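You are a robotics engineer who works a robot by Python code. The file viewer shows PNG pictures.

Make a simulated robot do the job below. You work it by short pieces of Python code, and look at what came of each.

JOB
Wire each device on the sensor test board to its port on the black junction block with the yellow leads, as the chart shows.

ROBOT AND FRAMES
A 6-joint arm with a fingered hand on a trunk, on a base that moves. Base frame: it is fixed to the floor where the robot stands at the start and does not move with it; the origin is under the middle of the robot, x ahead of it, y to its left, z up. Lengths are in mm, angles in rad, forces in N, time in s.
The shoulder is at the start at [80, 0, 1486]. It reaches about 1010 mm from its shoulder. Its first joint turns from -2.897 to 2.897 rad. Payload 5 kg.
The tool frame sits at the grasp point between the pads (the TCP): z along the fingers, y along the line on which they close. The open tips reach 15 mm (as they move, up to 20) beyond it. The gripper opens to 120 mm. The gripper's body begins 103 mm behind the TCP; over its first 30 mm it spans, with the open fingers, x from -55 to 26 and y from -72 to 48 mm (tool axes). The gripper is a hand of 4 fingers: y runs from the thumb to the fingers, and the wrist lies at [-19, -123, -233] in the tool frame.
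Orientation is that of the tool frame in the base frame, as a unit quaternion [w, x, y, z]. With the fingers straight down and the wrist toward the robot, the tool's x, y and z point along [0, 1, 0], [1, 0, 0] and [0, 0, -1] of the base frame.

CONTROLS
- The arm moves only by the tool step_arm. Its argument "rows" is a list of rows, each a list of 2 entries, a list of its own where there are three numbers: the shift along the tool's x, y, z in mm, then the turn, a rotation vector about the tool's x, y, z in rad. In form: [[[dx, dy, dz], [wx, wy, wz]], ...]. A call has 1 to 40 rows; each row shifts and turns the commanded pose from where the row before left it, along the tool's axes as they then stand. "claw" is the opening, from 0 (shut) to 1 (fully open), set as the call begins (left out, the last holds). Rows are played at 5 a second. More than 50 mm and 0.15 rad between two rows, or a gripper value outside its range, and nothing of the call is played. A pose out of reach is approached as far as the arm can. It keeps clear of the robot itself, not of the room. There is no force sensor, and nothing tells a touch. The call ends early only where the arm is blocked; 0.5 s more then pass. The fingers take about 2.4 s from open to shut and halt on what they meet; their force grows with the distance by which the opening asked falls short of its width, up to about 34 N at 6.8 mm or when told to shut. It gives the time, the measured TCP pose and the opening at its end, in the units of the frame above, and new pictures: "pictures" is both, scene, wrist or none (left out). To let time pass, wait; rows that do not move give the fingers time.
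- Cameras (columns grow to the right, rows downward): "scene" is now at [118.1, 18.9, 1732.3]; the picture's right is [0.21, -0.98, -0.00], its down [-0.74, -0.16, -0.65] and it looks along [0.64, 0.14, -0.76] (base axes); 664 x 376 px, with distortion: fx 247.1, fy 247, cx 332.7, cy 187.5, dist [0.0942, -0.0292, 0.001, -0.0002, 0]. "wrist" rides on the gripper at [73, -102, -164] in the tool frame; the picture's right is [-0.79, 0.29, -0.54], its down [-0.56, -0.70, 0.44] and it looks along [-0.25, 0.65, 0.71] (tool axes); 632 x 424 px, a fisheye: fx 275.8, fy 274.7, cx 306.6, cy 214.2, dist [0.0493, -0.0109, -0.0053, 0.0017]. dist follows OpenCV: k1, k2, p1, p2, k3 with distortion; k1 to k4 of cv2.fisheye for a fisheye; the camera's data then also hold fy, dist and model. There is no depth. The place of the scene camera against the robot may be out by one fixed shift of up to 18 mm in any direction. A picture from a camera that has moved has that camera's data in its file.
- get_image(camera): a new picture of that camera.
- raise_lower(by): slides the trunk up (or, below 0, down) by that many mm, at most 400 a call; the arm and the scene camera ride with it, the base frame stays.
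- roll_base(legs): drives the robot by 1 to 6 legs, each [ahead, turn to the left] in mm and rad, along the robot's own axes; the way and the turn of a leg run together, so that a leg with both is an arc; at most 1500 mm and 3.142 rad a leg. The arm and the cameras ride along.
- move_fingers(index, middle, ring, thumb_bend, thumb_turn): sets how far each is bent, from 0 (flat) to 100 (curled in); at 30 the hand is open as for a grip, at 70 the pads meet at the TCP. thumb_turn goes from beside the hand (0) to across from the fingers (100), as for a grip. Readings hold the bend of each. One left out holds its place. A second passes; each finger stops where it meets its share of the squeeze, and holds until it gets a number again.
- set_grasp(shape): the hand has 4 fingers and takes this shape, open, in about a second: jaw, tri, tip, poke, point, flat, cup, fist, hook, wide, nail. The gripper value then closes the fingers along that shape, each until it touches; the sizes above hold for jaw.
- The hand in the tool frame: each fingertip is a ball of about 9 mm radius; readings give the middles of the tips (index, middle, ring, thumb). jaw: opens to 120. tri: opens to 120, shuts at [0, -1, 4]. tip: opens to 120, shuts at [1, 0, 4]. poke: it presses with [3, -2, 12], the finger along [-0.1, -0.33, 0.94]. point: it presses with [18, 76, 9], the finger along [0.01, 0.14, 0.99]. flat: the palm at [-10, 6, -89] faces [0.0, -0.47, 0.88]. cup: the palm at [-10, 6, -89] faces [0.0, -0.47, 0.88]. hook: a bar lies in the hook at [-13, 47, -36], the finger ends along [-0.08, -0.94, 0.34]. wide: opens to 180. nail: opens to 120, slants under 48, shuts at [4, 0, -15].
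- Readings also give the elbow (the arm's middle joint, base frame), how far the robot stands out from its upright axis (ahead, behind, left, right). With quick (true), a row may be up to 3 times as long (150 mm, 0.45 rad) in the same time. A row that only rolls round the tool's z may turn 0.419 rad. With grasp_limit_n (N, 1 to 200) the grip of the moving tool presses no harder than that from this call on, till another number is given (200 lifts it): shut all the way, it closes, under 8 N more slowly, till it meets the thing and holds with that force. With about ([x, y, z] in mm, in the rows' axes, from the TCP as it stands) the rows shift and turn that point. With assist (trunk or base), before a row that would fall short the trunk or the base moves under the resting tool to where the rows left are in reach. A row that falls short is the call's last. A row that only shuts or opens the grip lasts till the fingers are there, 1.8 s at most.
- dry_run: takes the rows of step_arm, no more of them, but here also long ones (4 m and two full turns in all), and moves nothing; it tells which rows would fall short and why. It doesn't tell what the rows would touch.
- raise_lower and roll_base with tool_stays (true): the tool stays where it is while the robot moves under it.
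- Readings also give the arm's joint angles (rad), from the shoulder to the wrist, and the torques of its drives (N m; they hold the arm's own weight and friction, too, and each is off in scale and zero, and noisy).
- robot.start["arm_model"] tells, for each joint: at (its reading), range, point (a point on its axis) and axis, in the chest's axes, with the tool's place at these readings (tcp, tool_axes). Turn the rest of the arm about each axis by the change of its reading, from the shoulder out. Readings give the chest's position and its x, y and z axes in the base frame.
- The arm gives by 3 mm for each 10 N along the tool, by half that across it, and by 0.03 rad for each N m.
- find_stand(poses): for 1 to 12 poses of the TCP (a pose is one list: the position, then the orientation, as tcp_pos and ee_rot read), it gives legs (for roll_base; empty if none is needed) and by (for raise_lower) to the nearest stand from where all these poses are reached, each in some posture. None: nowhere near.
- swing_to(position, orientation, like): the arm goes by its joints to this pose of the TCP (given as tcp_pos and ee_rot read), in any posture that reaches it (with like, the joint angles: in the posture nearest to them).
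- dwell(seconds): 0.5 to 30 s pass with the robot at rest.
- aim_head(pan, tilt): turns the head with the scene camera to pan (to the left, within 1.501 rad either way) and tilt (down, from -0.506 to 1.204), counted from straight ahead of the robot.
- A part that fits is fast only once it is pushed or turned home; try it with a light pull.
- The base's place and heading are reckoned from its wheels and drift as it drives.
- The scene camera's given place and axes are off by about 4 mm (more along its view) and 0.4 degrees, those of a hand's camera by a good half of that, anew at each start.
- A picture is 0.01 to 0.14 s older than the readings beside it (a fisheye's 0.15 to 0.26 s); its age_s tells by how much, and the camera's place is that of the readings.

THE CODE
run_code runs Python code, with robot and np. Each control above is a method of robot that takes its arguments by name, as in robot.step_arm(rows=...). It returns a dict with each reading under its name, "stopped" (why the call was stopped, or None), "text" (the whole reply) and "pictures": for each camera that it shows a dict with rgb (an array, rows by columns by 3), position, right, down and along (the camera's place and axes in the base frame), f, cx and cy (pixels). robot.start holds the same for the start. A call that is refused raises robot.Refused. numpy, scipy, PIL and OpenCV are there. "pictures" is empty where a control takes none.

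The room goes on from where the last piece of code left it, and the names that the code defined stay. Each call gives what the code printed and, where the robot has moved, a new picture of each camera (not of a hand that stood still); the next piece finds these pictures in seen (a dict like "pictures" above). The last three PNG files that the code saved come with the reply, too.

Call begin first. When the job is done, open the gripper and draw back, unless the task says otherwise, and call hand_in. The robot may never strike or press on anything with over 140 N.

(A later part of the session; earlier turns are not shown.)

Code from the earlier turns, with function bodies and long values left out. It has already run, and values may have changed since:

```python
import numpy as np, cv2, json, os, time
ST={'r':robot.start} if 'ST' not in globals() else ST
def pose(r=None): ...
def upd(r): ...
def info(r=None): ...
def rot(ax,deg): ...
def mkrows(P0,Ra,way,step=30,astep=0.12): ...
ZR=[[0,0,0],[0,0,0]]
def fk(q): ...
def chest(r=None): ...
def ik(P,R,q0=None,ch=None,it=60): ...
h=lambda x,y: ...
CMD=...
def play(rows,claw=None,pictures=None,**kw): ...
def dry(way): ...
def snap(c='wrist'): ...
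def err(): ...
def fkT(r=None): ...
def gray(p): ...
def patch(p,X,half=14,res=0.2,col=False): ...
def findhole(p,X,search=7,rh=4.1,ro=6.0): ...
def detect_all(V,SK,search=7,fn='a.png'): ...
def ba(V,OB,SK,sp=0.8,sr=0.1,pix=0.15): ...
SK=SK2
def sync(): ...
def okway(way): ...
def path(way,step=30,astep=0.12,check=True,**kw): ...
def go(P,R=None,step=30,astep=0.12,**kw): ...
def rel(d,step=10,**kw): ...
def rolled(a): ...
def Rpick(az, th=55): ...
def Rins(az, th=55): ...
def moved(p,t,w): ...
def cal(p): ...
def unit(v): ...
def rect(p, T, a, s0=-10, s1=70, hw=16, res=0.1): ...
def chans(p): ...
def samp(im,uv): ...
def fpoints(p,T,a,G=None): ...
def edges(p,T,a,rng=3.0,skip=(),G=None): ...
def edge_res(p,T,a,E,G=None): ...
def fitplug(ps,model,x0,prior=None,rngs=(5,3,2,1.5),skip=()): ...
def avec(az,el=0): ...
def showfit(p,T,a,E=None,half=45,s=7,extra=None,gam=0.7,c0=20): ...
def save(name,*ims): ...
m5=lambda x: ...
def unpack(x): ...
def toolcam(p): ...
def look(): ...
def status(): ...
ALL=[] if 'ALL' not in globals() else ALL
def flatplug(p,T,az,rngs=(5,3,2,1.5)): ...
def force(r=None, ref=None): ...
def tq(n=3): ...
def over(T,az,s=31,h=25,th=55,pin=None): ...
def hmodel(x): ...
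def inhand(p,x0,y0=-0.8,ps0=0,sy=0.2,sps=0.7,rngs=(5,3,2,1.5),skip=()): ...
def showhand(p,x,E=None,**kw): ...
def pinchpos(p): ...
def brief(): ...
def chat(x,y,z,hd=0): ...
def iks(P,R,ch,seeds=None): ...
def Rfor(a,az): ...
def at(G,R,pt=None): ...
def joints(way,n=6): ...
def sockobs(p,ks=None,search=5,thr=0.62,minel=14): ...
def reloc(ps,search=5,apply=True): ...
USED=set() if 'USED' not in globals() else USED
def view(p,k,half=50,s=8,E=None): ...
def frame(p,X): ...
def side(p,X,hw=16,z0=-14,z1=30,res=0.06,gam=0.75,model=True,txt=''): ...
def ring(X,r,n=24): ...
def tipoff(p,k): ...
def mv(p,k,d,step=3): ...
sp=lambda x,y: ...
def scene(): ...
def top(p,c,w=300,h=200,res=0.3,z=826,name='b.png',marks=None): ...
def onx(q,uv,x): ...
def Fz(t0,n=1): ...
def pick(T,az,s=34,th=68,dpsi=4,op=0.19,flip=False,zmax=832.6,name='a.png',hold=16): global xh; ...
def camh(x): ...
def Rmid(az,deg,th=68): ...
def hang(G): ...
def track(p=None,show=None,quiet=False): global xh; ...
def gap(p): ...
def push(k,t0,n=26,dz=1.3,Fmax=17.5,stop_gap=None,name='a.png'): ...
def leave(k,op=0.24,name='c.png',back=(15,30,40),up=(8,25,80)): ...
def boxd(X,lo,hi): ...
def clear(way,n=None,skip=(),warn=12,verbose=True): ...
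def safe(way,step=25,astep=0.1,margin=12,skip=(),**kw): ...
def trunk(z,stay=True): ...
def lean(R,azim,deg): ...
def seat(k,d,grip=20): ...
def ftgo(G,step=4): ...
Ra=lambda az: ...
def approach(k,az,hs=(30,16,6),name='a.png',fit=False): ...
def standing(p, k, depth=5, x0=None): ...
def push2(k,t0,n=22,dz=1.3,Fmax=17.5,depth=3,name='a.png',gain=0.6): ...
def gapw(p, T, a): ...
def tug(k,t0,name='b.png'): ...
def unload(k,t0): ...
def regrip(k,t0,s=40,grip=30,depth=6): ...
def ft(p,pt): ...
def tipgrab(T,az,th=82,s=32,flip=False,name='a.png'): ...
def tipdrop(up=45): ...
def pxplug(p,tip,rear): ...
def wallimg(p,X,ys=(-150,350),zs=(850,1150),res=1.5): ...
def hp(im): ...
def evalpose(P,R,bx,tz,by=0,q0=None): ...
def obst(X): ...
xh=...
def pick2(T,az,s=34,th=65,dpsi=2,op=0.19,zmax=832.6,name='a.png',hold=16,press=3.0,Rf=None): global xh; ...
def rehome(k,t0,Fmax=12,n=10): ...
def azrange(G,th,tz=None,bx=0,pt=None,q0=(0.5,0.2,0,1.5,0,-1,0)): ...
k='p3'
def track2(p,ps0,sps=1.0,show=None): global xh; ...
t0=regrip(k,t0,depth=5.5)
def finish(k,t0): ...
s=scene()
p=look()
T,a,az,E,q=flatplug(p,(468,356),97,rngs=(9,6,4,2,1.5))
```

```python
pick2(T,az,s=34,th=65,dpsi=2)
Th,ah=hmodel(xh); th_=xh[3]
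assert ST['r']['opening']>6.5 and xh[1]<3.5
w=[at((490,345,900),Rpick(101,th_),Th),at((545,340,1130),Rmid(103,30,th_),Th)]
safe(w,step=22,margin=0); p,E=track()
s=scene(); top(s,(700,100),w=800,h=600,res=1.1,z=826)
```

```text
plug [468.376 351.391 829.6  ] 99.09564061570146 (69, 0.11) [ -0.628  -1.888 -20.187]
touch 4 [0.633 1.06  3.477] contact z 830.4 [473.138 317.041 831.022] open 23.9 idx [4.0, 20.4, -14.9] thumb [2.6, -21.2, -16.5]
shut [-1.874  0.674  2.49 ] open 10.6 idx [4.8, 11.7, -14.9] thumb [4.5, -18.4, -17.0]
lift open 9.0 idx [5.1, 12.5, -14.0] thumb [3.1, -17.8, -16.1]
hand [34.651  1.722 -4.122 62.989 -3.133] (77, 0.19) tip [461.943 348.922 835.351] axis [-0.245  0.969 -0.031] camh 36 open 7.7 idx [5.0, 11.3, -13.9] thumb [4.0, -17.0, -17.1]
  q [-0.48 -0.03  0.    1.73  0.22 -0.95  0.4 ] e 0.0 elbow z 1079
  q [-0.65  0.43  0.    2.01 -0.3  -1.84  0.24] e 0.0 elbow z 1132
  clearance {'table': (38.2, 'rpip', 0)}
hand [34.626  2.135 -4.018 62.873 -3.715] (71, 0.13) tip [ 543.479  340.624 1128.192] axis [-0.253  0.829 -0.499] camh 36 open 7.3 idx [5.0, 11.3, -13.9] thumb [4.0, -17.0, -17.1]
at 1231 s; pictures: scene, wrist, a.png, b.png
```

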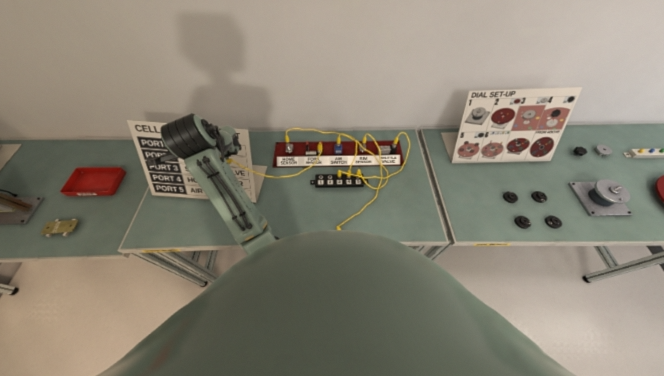

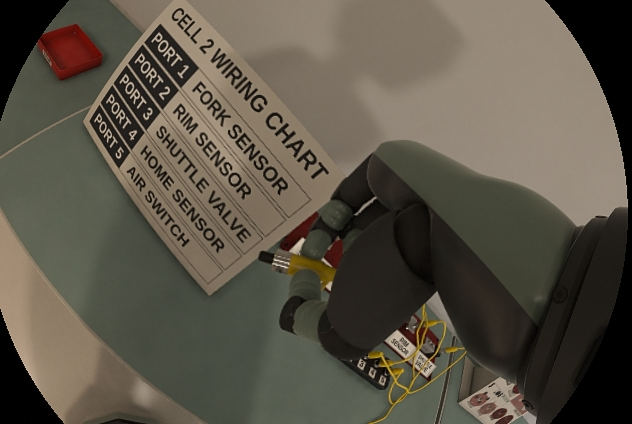

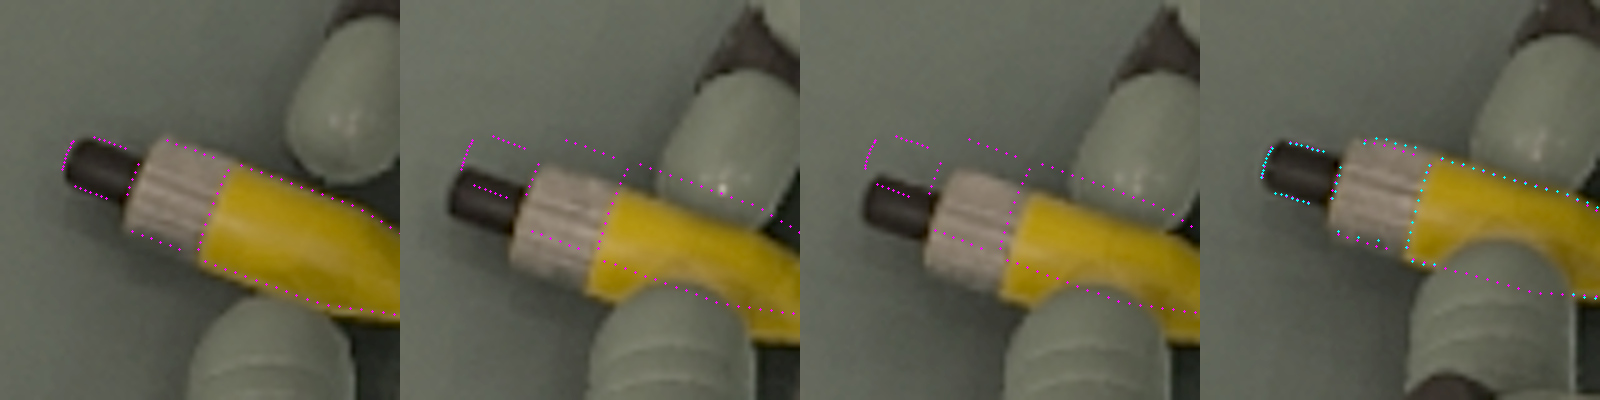

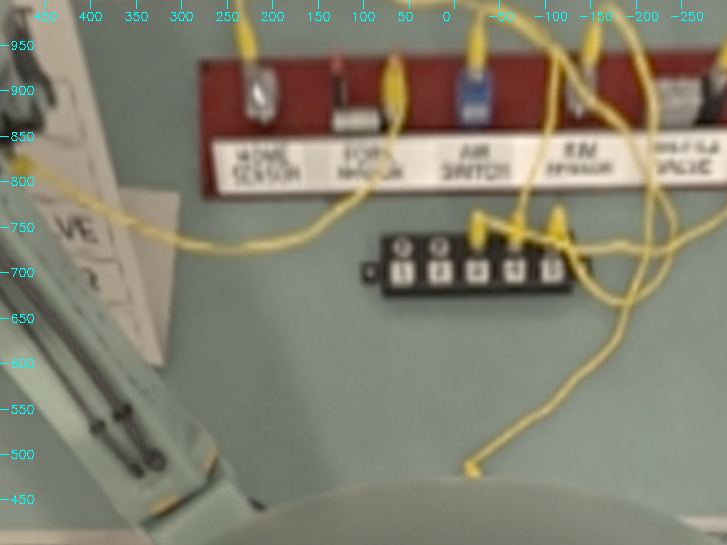

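```python
Th,ah=hmodel(xh); th_=xh[3]
w=[at((625,280,1030),Rmid(105,20,th_),Th),at((600,265,930),Rpick(108,th_),Th),at((540,285,860),Rpick(113,th_+1),Th)]
safe(w,step=20,margin=8); p,E=track(); Th,ah=hmodel(xh)
s=scene(); top(s,(700,100),w=800,h=600,res=1.1,z=826)
```

```text
q [-0.36  0.34  0.    1.76  0.04 -1.45  0.15] e 0.0 elbow z 1116
  q [-0.18  0.21  0.    1.53  0.51 -1.13 -0.05] e 0.0 elbow z 1097
  q [-0.24  0.11  0.    1.46  0.56 -1.   -0.17] e 0.0 elbow z 1087
  clearance {'table': (31.0, 'rpip', 2), 'chart': (36.4, 'ipip', 2)}
hand [35.354  2.742 -3.996 62.832 -0.544] (60, 0.1) tip [541.179 286.598 860.007] axis [-0.394  0.919 -0.017] camh 42 open 6.7 idx [5.0, 11.3, -13.9] thumb [3.9, -17.1, -16.2]
at 1235 s; pictures: scene, wrist, b.png
```

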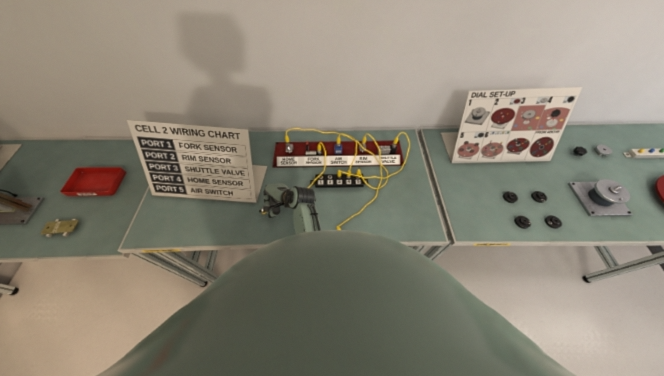

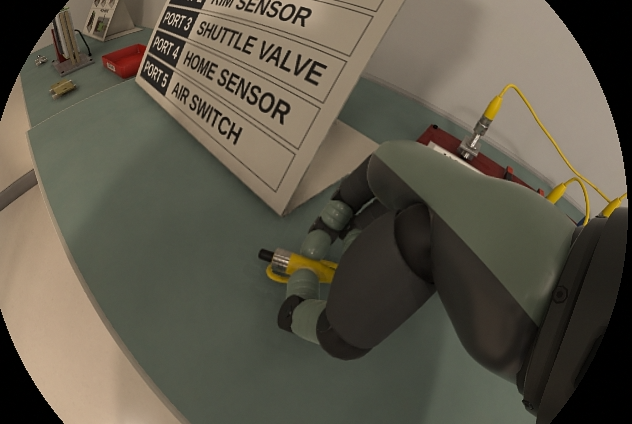

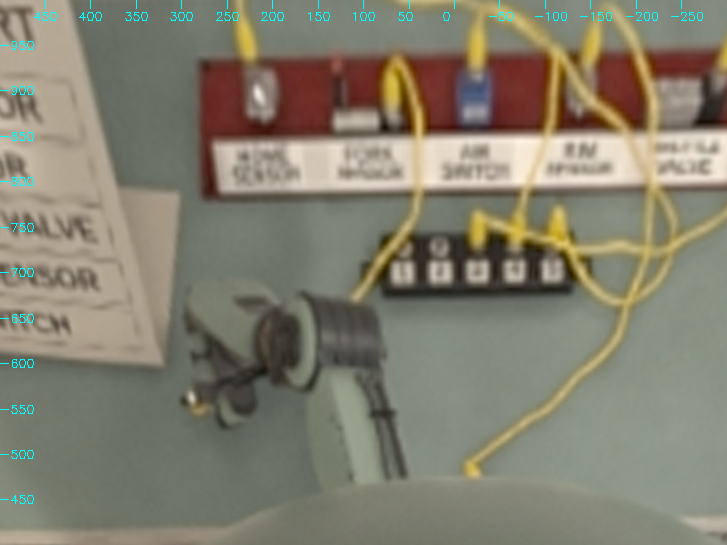

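```python
w=[at((540,310,1000),Rmid(108,10,th_),Th),at((505,425,1010),Rmid(105,10,th_),Th)]
safe(w,step=20,margin=8); p,E=track(); i1=p['rgb']; Th,ah=hmodel(xh)
w=[at((503,428,900),Rpick(106,th_+1),Th),at((503,425,850),Rpick(107,th_+2),Th)]
safe(w,step=15,margin=5); p,E=track()
s=scene(); top(s,(700,150),w=800,h=600,res=1.1,z=826); save('a.png',i1)
```

```text
q [-0.39  0.14  0.    1.9   0.19 -1.36  0.2 ] e 0.0 elbow z 1089
  q [-0.68  0.2   0.    1.85 -0.03 -1.35  0.52] e 0.0 elbow z 1096
  clearance {'chart': (43.3, 'ipip', 0)}
hand [35.276  3.273 -3.744 63.508 -1.374] (73, 0.19) tip [ 506.6    424.987 1010.368] axis [-0.276  0.948 -0.156] camh 39 open 6.8 idx [5.0, 11.3, -13.9] thumb [3.8, -16.1, -17.2]
  q [-0.62  0.12  0.    1.56  0.17 -0.93  0.45] e 0.0 elbow z 1088
  q [-0.61  0.13  0.    1.41  0.19 -0.8   0.38] e 0.0 elbow z 1089
  clearance {'table': (23.3, 'rpip', 1), 'chart': (28.7, 'knuckR', 1)}
hand [35.423  2.415 -4.105 57.145  0.095] (70, 0.1) tip [503.797 423.802 846.936] axis [-0.286  0.949 -0.135] camh 59 open 6.9 idx [5.1, 11.3, -15.5] thumb [4.7, -17.3, -15.7]
at 1242 s; pictures: scene, wrist, b.png, a.png
```

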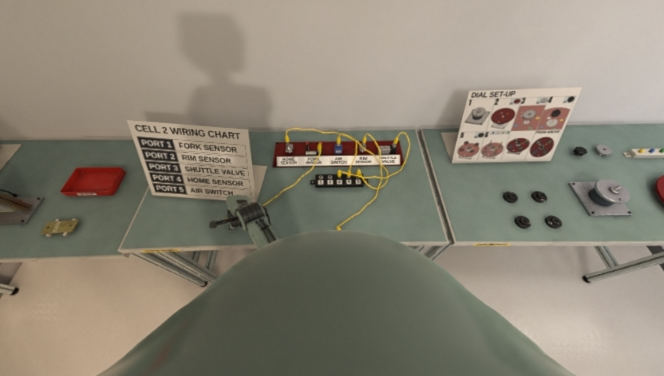

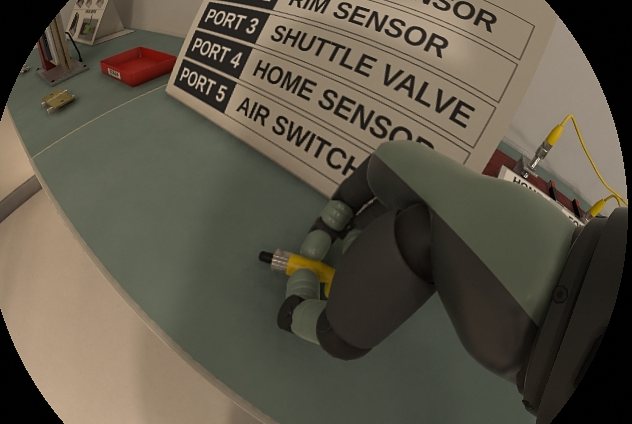

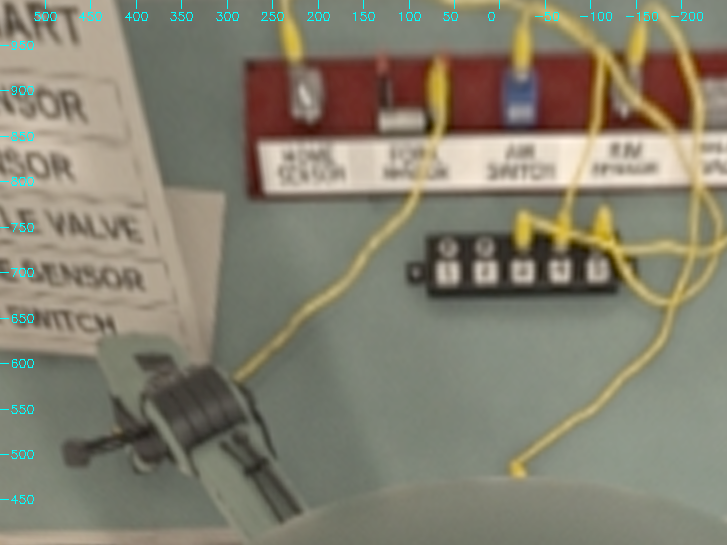

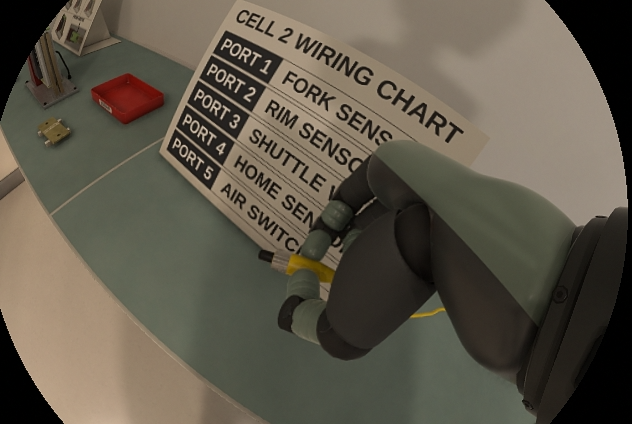

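```python
rel([0,0,8]); rel([-12,34,0],step=8); p,E=track(); i1=p['rgb']
rel([0,0,-14],step=5); p,E=track()
save('a.png',*[cv2.resize(i[180:380,220:480],None,fx=2.5,fy=2.5,interpolation=cv2.INTER_CUBIC) for i in (i1,p['rgb'])])
s=scene(); top(s,(700,150),w=800,h=600,res=1.1,z=826)
```

```text
hand [34.951  2.423 -4.129 62.102 -2.794] (74, 0.16) tip [490.046 459.134 857.585] axis [-0.336  0.941 -0.049] camh 40 open 6.4 idx [4.6, 10.7, -12.9] thumb [3.2, -16.7, -16.8]
hand [34.965  2.437 -4.146 61.925 -2.731] (71, 0.11) tip [491.774 458.608 844.705] axis [-0.335  0.941 -0.052] camh 40 open 6.4 idx [4.6, 10.7, -12.9] thumb [3.2, -16.7, -16.8]
at 1245 s; pictures: scene, wrist, a.png, b.png
```

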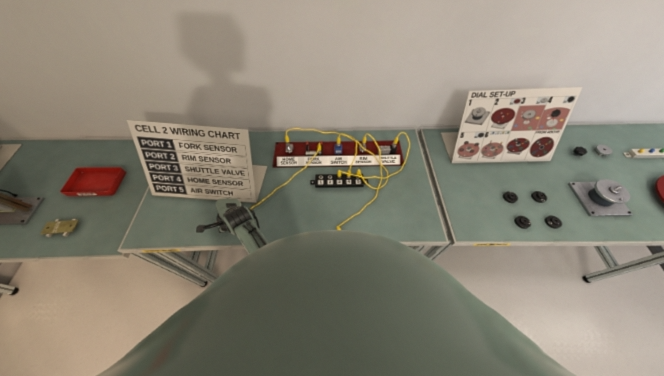

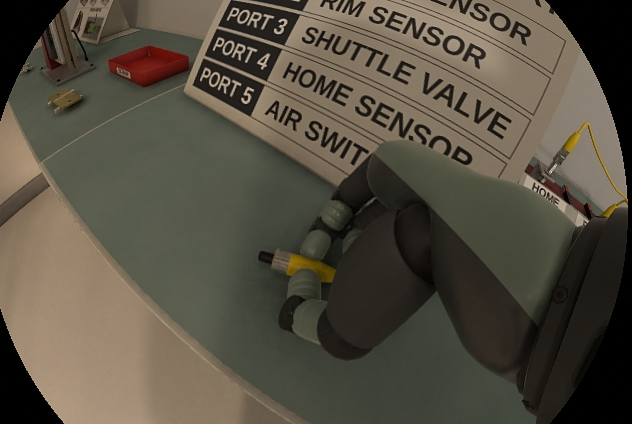

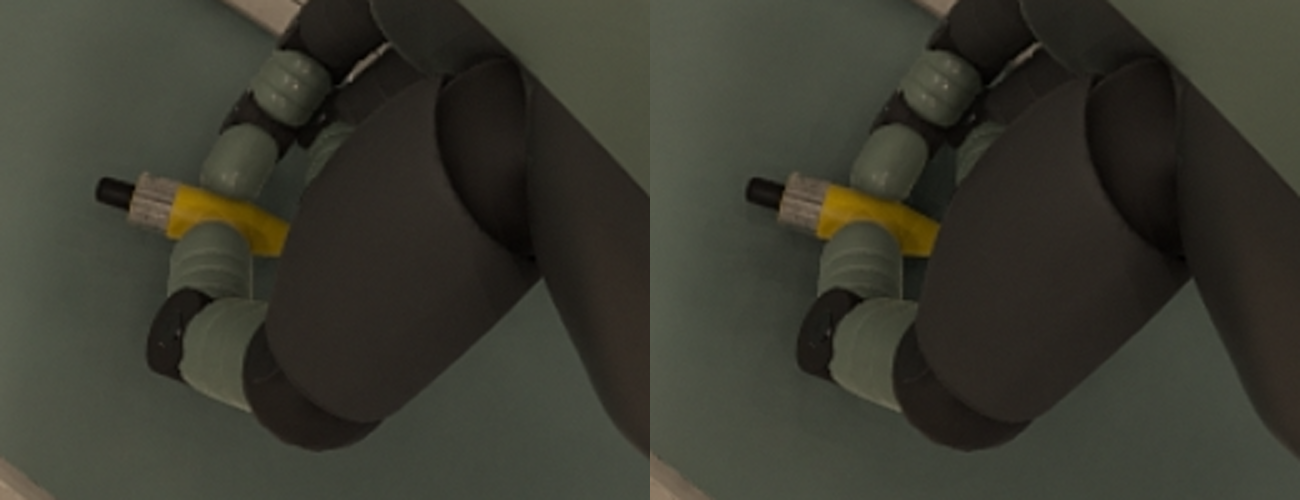

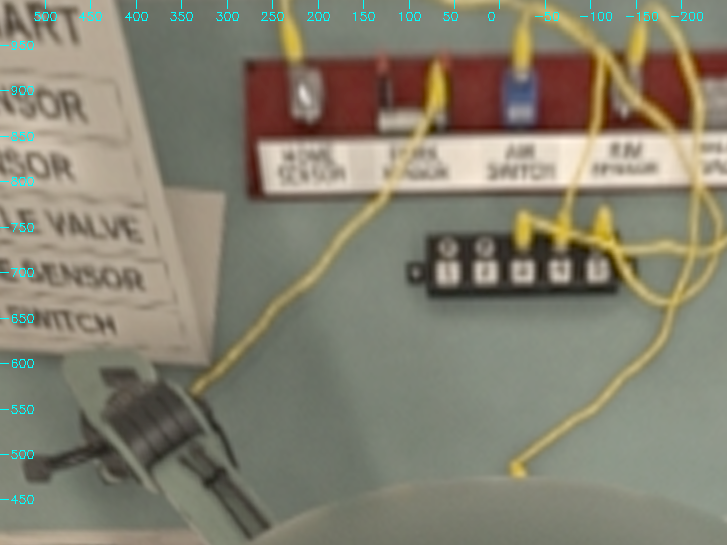

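```python
rel([4,-12,0],step=6); p=look(); rel([0,0,837-pinchpos(p)[2]],step=4); t0=tq(2)
for i in range(6):
    rel([0,0,-1.4]); F=Fz(t0,2)
    if F[2]>1.7: break
print(F,pinchpos(look()))
play([ZR]*3,claw=0.14,grasp_limit_n=5); robot.dwell(seconds=1); play([ZR]*2,claw=0.19); rel([0,0,10],step=5); rel([-5,-30,40],step=12); robot.dwell(seconds=3)
p=look(); top(p,(520,410),w=260,h=200,res=0.3,z=827)
```

```text
[0.343 0.494 3.298] [508.144 415.14  831.871]
at 1264 s; pictures: scene, wrist, b.png
```

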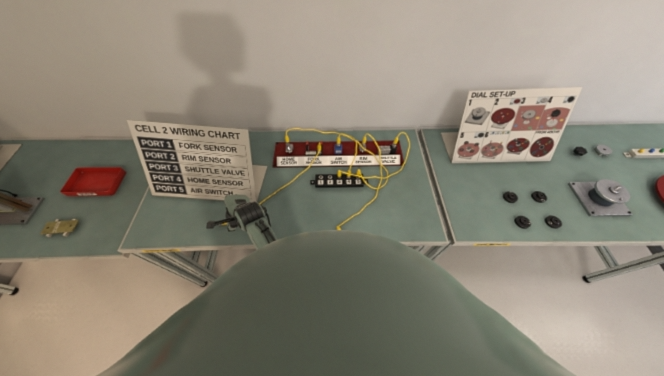

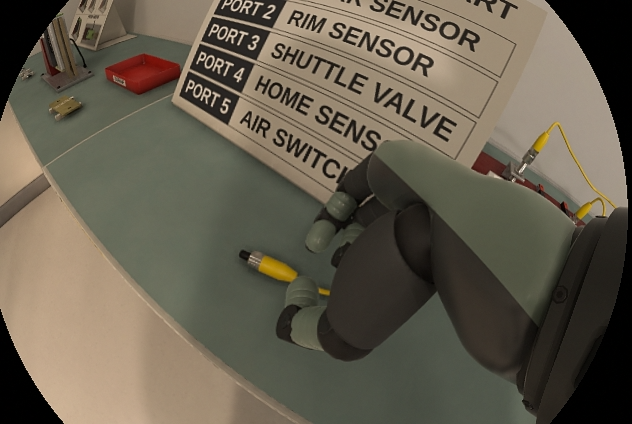

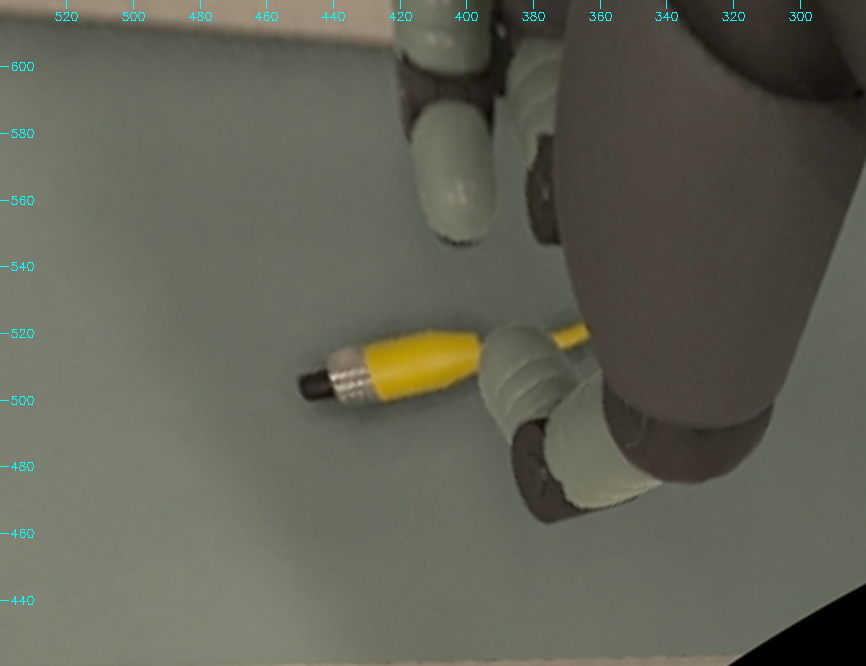

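```python
safe([at((520,250,950),Rpick(105,65)),at((500,-20,920),Rpick(120,65))],step=30,margin=8)
p=look(); T,a,az,E,q=flatplug(p,(441,-37),200,rngs=(6,4,2,1.5)); print(T,az,q); TC,azC=T.copy(),az
G=np.array([T[0],T[1],831.])-34*avec(az)
w=[at(G+[0,0,70],Rpick(150,65)),at(G+[0,0,50],Rpick(175,65)),at(G+[0,0,25],Rpick(az+2,65)),at(G,Rpick(az+2,65))]
clear(w); print(okway(w))
```

```text
q [-0.3  -0.02  0.    1.87  0.35 -1.17  0.17] e 0.0 elbow z 1079
  q [ 0.45  0.08  0.    1.67  0.76 -1.64 -0.73] e 0.0 elbow z 1084
  clearance {'chart': (57.4, 'knuckR', 0)}
[443.687 -39.642 829.6  ] 202.5158071742947 (70, 0.19)
  q [ 0.41  0.23  0.    1.42  0.74 -1.9  -1.15] e 0.0 elbow z 1099
  q [ 0.31  0.37  0.    1.16  0.6  -2.01 -1.52] e 0.008 elbow z 1121
  q [ 0.17  0.5   0.    0.87  0.36 -2.01 -1.96] e 0.053 elbow z 1149
  q [ 0.17  0.54  0.    0.72  0.34 -1.94 -2.  ] e 0.0 elbow z 1158
  clearance {'table': (0.4, 'rpip', 3)}
DRY: would fall short: row 3 (row 3: joint 5 at its end (1 is at the shoulder); short by 24.0 mm and 0.506 rad; another posture of the arm reaches the last pose; with assist the robot looks for a place from which the rows are in reach)
fingertips at the last pose, as now bent (base frame): [[707.0, 10.0, 830.0], [748.0, 14.0, 860.0], [767.0, 27.0, 860.0], [739.0, -20.0, 830.0]]
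False
at 1267 s; pictures: scene, wrist
```

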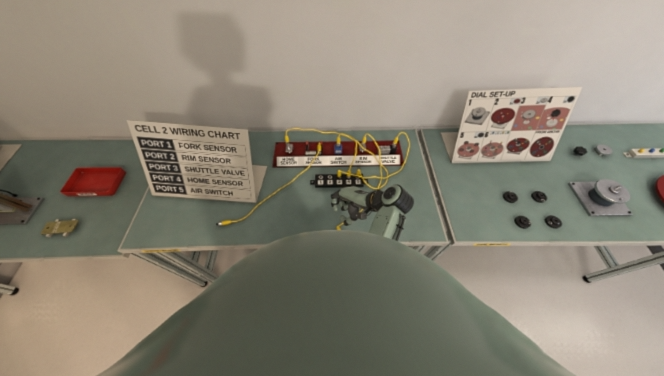

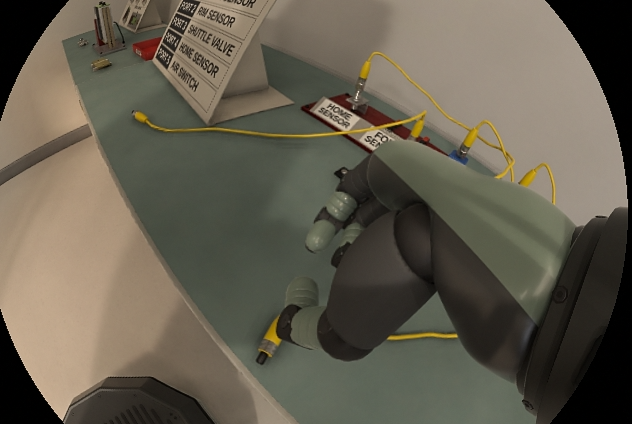

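```python
trunk(1514)
w=[at(G+[0,0,70],Rpick(150,65)),at(G+[0,0,45],Rpick(175,66)),at(G+[0,0,22],Rpick(azC+1,66))]
print(okway(w+[at(G-[0,0,4],Rpick(azC+2,65))]))
safe(w,step=15,astep=0.1,margin=5)
p=look(); T,a,az,E,q=flatplug(p,TC,azC); print(T,az,q); save('a.png',showfit(p,T,a,E,half=60,s=5))
```

```text
trunk 1510.8
True
  q [ 0.41  0.23  0.    1.35  0.72 -1.85 -1.2 ] e 0.0 elbow z 1123
  q [ 0.31  0.37  0.    1.07  0.58 -1.93 -1.58] e 0.0 elbow z 1146
  q [ 0.17  0.52  0.    0.75  0.36 -1.94 -2.  ] e 0.0 elbow z 1177
  clearance {'table': (23.3, 'rpip', 2)}
[445.131 -36.991 829.6  ] 202.3169124616077 (67, 0.1)
at 1272 s; pictures: scene, wrist, a.png
```

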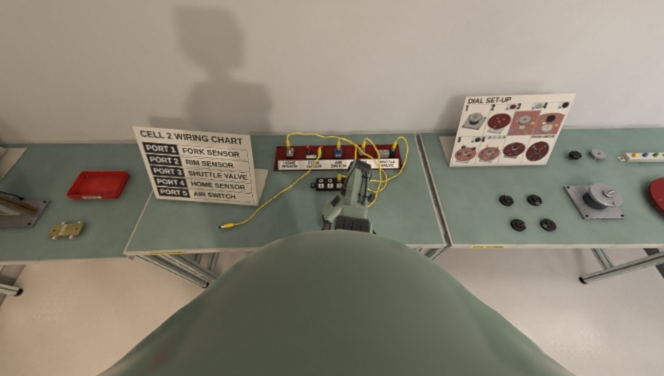

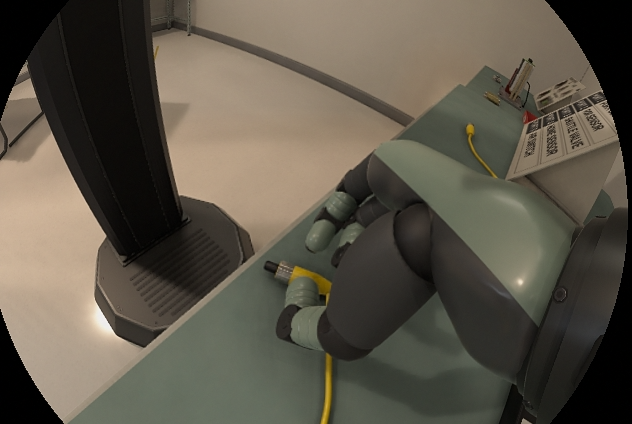

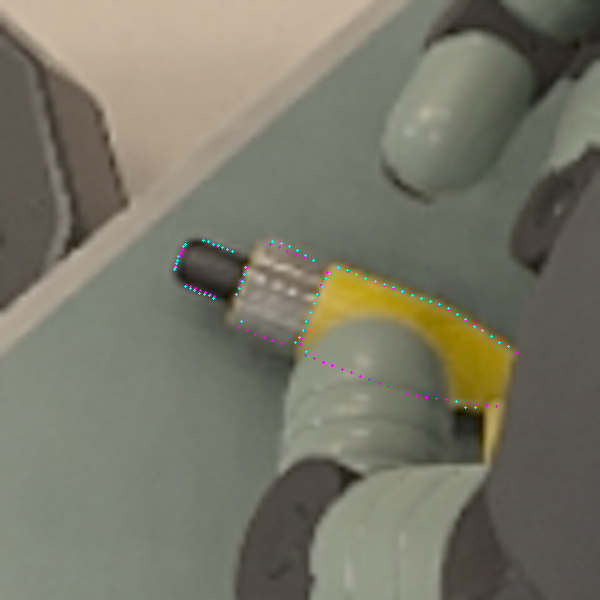

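```python
pick2(T,az,s=34,th=65,dpsi=2)
```

```text
plug [444.971 -37.116 829.6  ] 201.24498655239444 (67, 0.1) [  0.229  -1.412 -18.47 ]
touch 4 [-0.442 -0.435  3.712] contact z 831.8 [477.179 -23.934 831.372] open 24.4 idx [4.3, 21.3, -15.4] thumb [2.8, -21.8, -17.0]
shut [-0.028 -0.308  4.578] open 8.4 idx [4.7, 11.2, -14.2] thumb [2.9, -17.4, -16.6]
lift open 7.4 idx [5.3, 12.1, -13.4] thumb [2.7, -18.8, -16.6]
hand [33.998  1.097 -4.159 62.943 -2.708] (70, 0.12) tip [446.676 -41.029 837.311] axis [-0.898 -0.44  -0.032] camh 37 open 7.6 idx [4.9, 10.7, -14.7] thumb [3.2, -16.5, -17.4]
at 1283 s; pictures: scene, wrist, a.png
```

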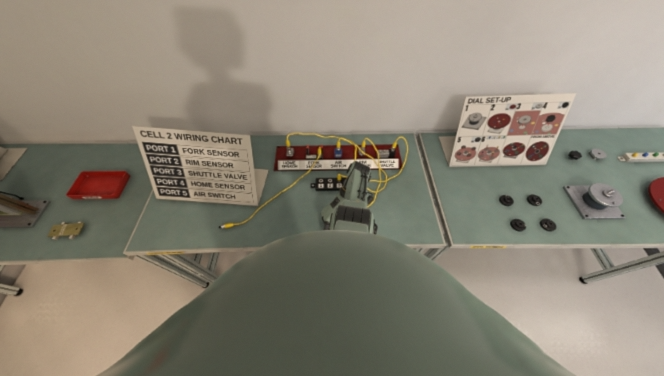

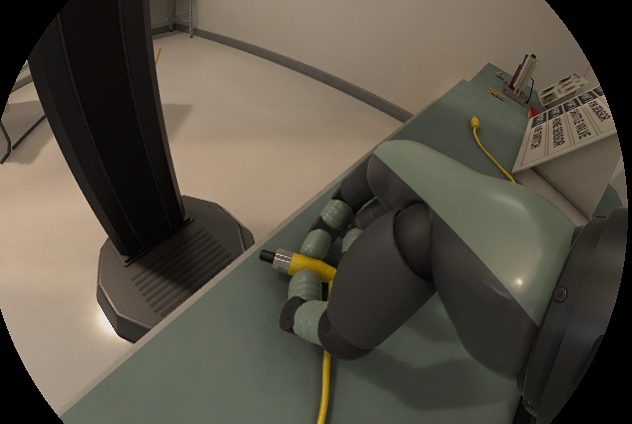

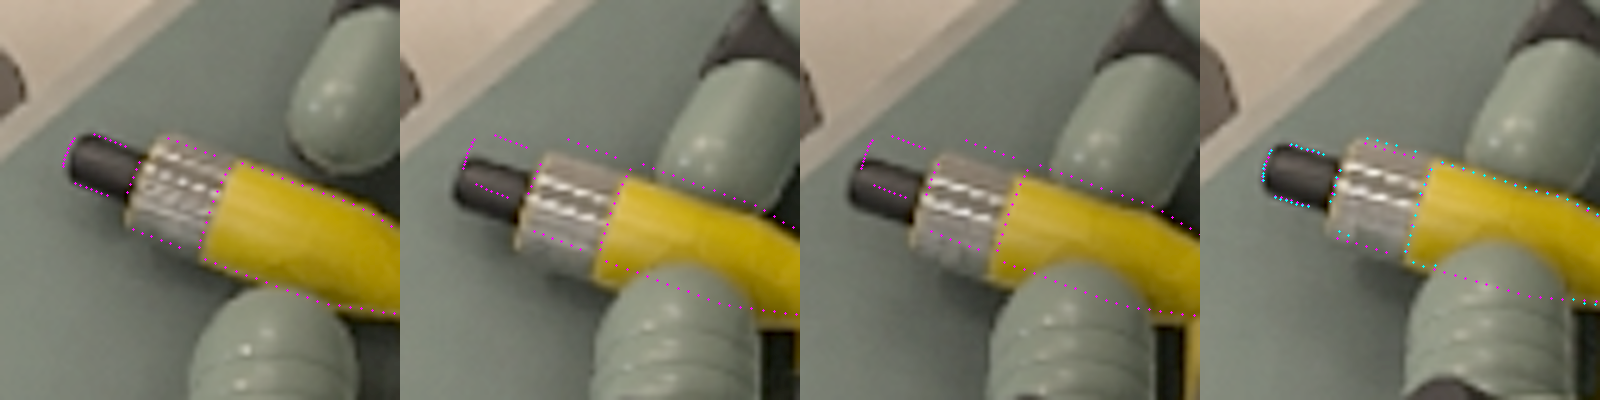

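```python
Th,ah=hmodel(xh); th_=xh[3]; k='p2'
w=[at((465,-15,858),Rpick(182,th_),Th),at((505,25,900),Rpick(140,th_),Th),at((565,45,950),Rmid(110,40,th_),Th),at((630,30,950),Rfor(ah,105),Th)]
safe(w,step=20,astep=0.12,margin=3); ps=[look()]
trunk(1420); p,E=track(show='a.png'); ps.append(p); Th,ah=hmodel(xh)
safe([at(SK[k]+[-30,8,70],Rfor(ah,105),Th)],step=12,margin=3); ps.append(look())
safe([at(SK[k]+[0,3,55],Rfor(ah,105),Th)],step=12,margin=3); xg=xh.copy(); p,E=track(show='a.png'); ps.append(p)
for q_ in ps: print({k_:v[2].round(1) for k_,v in sockobs(q_,['p1','p2']).items()})
s=scene(); save('b.png',cv2.resize(s['rgb'][50:250,200:470],None,fx=4,fy=4,interpolation=cv2.INTER_CUBIC))
clear([at(SK[k]+[0,0,-10],Rfor(ah,105),Th)],skip=(k,))
```

```text
q [ 0.23  0.56  0.    0.68  0.53 -1.82 -1.7 ] e 0.0 elbow z 1188
  q [ 0.34  0.3   0.    1.23  0.77 -1.67 -1.03] e 0.0 elbow z 1136
  q [-0.01  0.01  0.    1.92  0.03 -1.25 -0.41] e 0.0 elbow z 1107
  q [-0.43  0.1   0.    1.54 -1.14 -1.09  0.06] e 0.0 elbow z 1112
  clearance {'table': (14.7, 'rpip', 0)}
trunk 1420.3
hand [34.492  2.186 -4.39  63.167 -0.875] (67, 0.11) tip [631.054  29.608 948.914] axis [ 0.031  0.013 -0.999] camh 40 open 6.6 idx [5.4, 10.8, -14.1] thumb [4.5, -17.1, -16.1]
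  q [-0.37  0.23  0.    1.57 -1.04 -1.13 -0.15] e 0.0 elbow z 1032
  clearance {}
  q [-0.34  0.29  0.    1.43 -1.05 -1.06 -0.1 ] e 0.0 elbow z 1041
  clearance {'p3': (59.9, 'thumbIP', 0)}
hand [34.144  3.339 -3.733 63.694 -4.264] (66, 0.19) tip [710.029  18.132 905.428] axis [-0.064 -0.008 -0.998] camh 32 open 6.5 idx [5.4, 10.8, -14.1] thumb [3.4, -15.4, -16.2]
{'p1': array([-0.4, -1.2,  0. ]), 'p2': array([-0.6, -1. ,  0. ])}
{'p1': array([ 2.6, -2.4,  0. ]), 'p2': array([ 2.4, -2.6,  0. ])}
{'p1': array([ 1.6, -0.2,  0. ]), 'p2': array([ 1.6, -0.2,  0. ])}
{'p1': array([ 1.8, -0.6,  0. ]), 'p2': array([ 1.6, -0.8,  0. ])}
  q [-0.34  0.3   0.    1.24 -1.16 -0.97  0.1 ] e 0.0 elbow z 1042
  clearance {'block': (22.2, 'thumbIP', 0), 'table': (37.5, 'cam', 0), 'p3': (38.0, 'thumbIP', 0), 'p1': (38.4, 'knuckI', 0), 'strip': (45.0, 'ipip', 0), 'board': (50.5, 'ipip', 0)}
at 1294 s; pictures: scene, wrist, a.png, b.png
```

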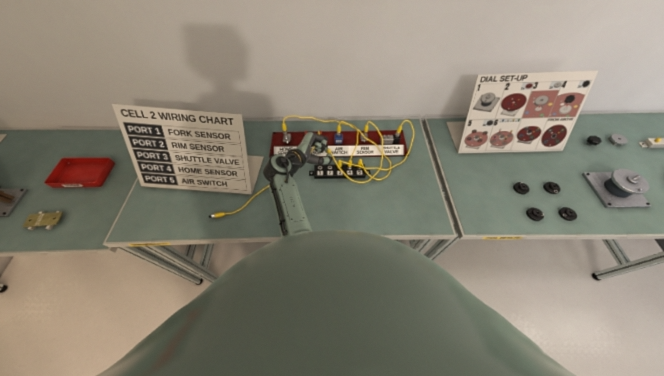

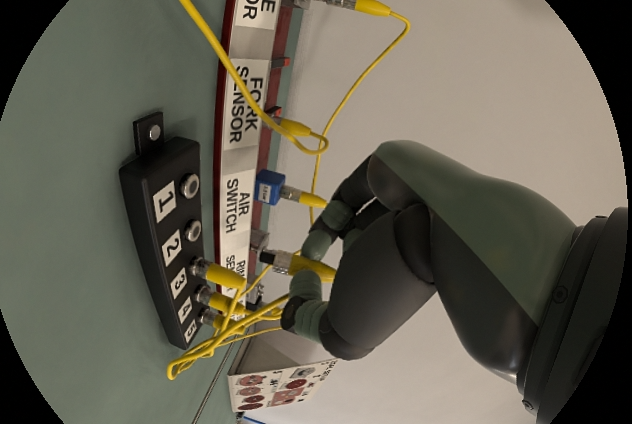

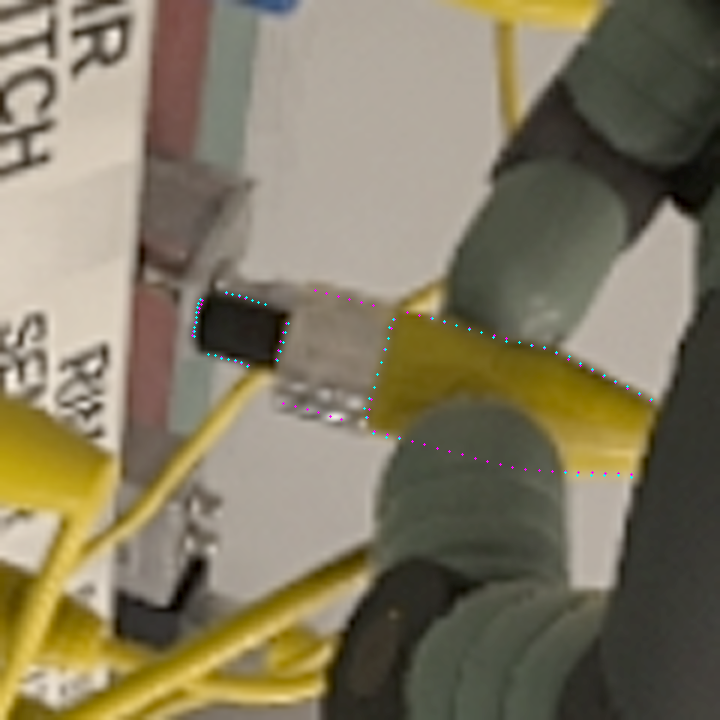

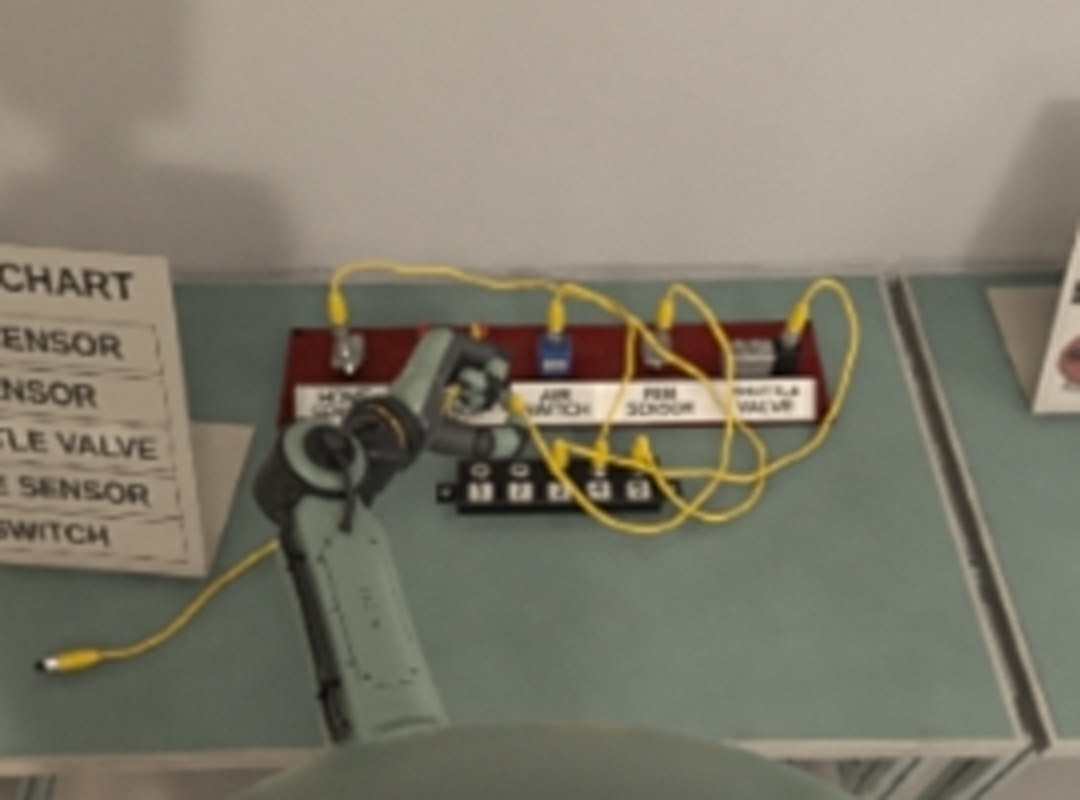

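```python
print(SK[k]); x=reloc(ps,apply=False)
for k_ in SK: SK[k_]=SK[k_]+[0.8,-0.6,0]
p=approach(k,105); xg=xh.copy(); track(p); xh=xg
```

```text
[712.332  16.278 850.455]
reloc [ 0.944 -1.324  0.09  -0.242] [['p1', 'p2'], ['p1', 'p2'], ['p1', 'p2'], ['p1', 'p2']] res 0.21
   off [ 0.88  -0.497 27.947] [ 0.038 -0.195] mean [ 0.44  -0.249 28.974] open 6.5 idx [5.4, 10.8, -14.1] thumb [3.4, -15.4, -16.2]
   off [ 0.401 -2.968 13.869] [-0.015 -0.203] mean [ 0.134 -0.989 15.29 ] open 6.5 idx [5.4, 10.8, -14.1] thumb [3.4, -15.4, -16.2]
   off [-1.064 -1.231  6.004] [ 0.009 -0.204] mean [-0.266 -0.308  6.001] open 6.5 idx [5.4, 10.8, -14.1] thumb [3.4, -15.4, -16.2]
hand [34.137  3.653 -3.592 62.98  -3.878] (66, 0.18) tip [713.803  16.681 856.525] axis [ 0.012 -0.008 -1.   ] camh 35 open 6.5 idx [5.4, 10.8, -14.1] thumb [3.4, -15.4, -16.2]
at 1299 s; pictures: scene, wrist, a.png
```

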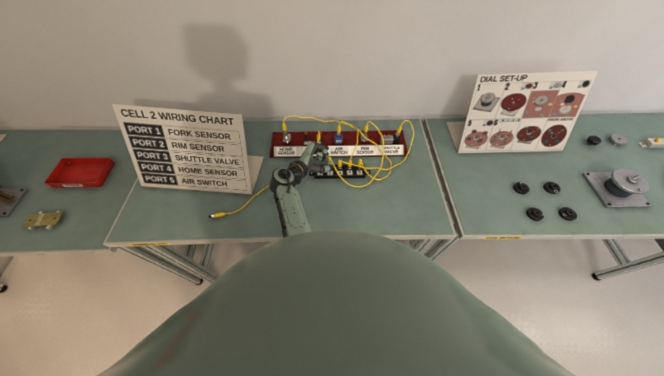

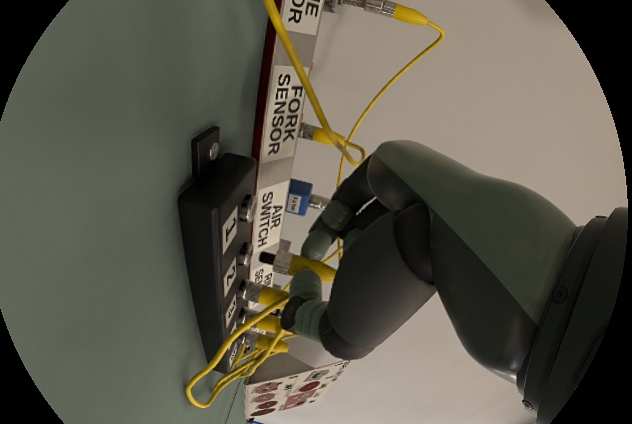

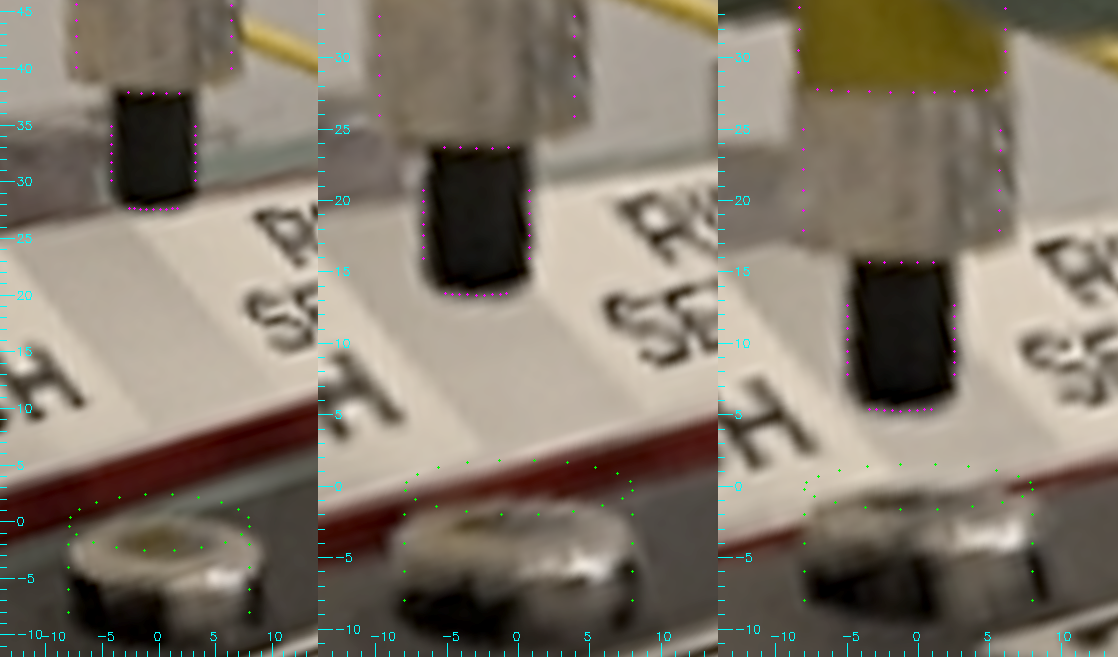

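```python
mv(p,k,[0.2,1.2,-3.8]); mv(p,k,[0,0,-1.2]); t0=tq(3); p=look(); print(tipoff(p,k))
save('a.png',side(p,SK[k],z0=-12,z1=24,res=0.06,hw=14,gam=0.6))
```

```text
(array([0.378, 0.286, 1.134]), array([-0.002, -0.224]))
at 1302 s; pictures: scene, wrist, a.png
```

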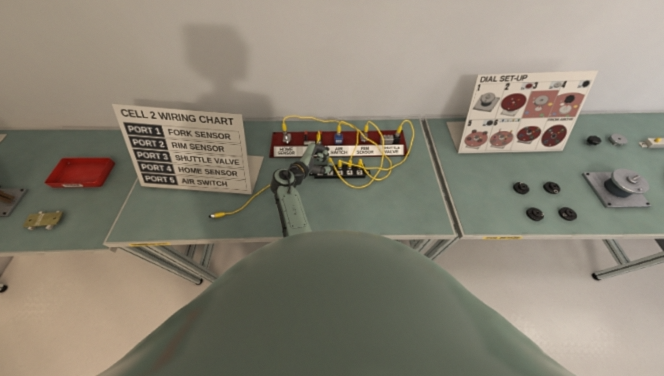

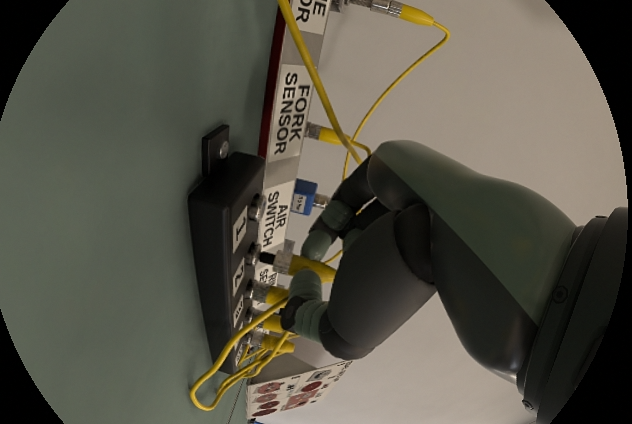

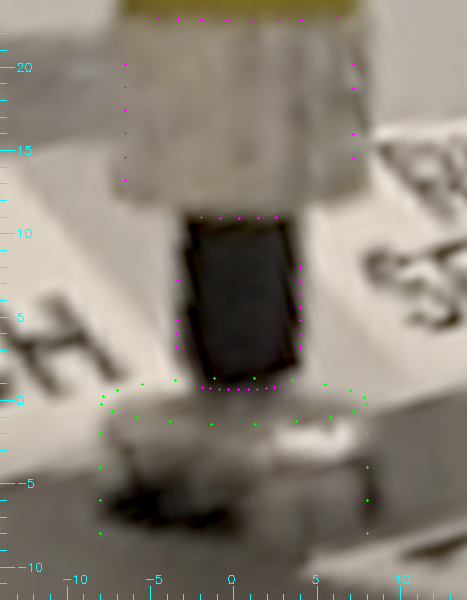

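```python
mv(p,k,[0,-0.2,0]); mv(p,k,[0,0,-0.4]); t0=tq(3)
push(k,t0,stop_gap=7.0,n=9)
```

```text
0 [0.4 0.1 0.1] F [-0.4  0.2  0.6] gap 10.8 6.4
1 [ 0.1  0.  -0.5] F [ 0.5 -0.5  0.4] gap 11.0 6.4
2 [ 0.4 -0.6 -2.1] F [ 1.  -0.3  2.4] gap 8.5 6.2
3 [ 1.   0.  -2.5] F [ 0.6 -0.3  4.2] gap 8.1 5.2
4 [ 0.4  0.3 -3.1] F [ 1.2 -1.6  3.9] gap 8.1 5.0
5 [ 0.4 -0.6 -3.9] F [ 1.4 -2.1  5.2] gap 6.9 5.0
at 1307 s; pictures: scene, wrist, a.png
```

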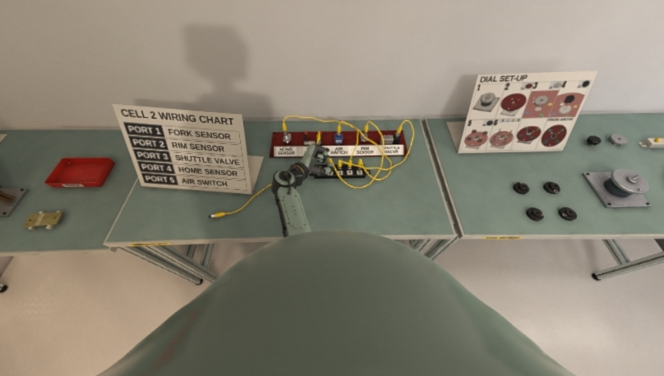

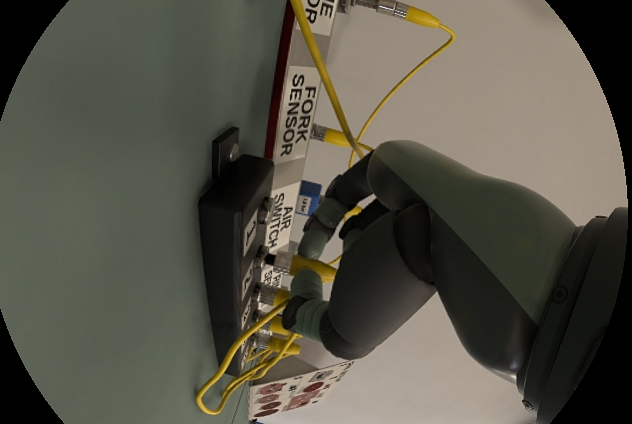

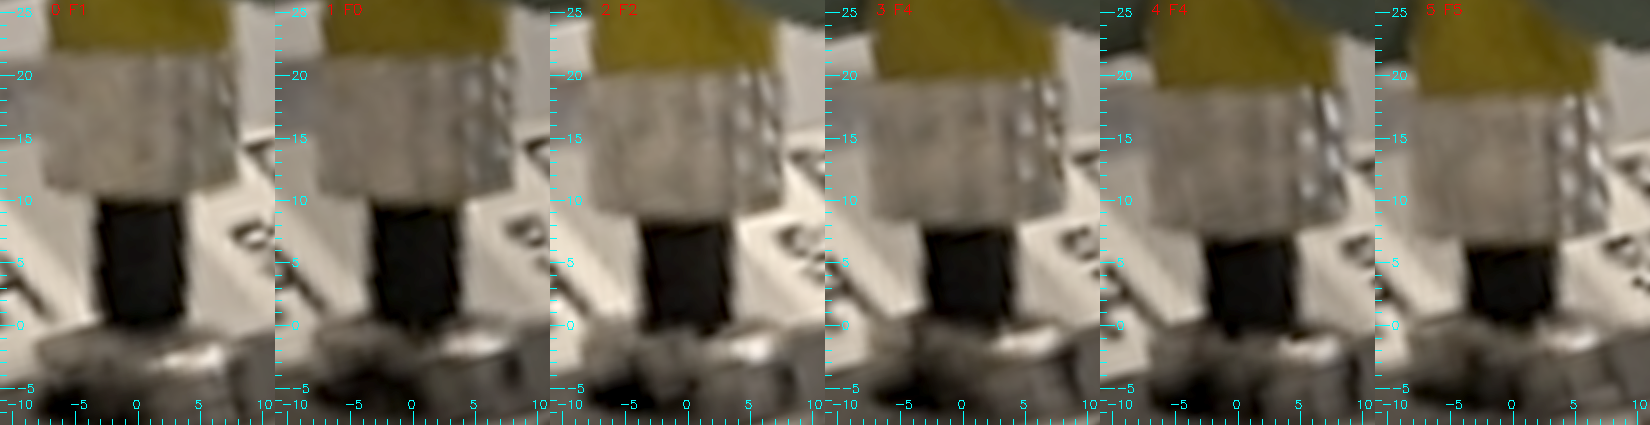

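```python
done=push2(k,t0,n=3,Fmax=8.5,depth=4,gain=0.5); print(done,brief())
```

```text
0 F [ 1.6 -1.   6.5] depth 4.2 gap 6.7 tilt 0.4  grip at 33.6 range -1.4 (53, 0.22) 4.9
1 F [ 0.7 -1.1  8.3] depth 4.8 gap 6.0 tilt 0.8  grip at 32.6 range -2.1 (48, 0.27) 4.9
2 F [-0.9  0.4 10.5] depth 5.2 gap 5.7 tilt 2.1  grip at 32.2 range -2.4 (48, 0.24) 4.9
False open 4.9 idx [6.9, 11.2, -15.1] thumb [-0.3, -16.4, -17.1]
at 1309 s; pictures: scene, wrist, a.png
```

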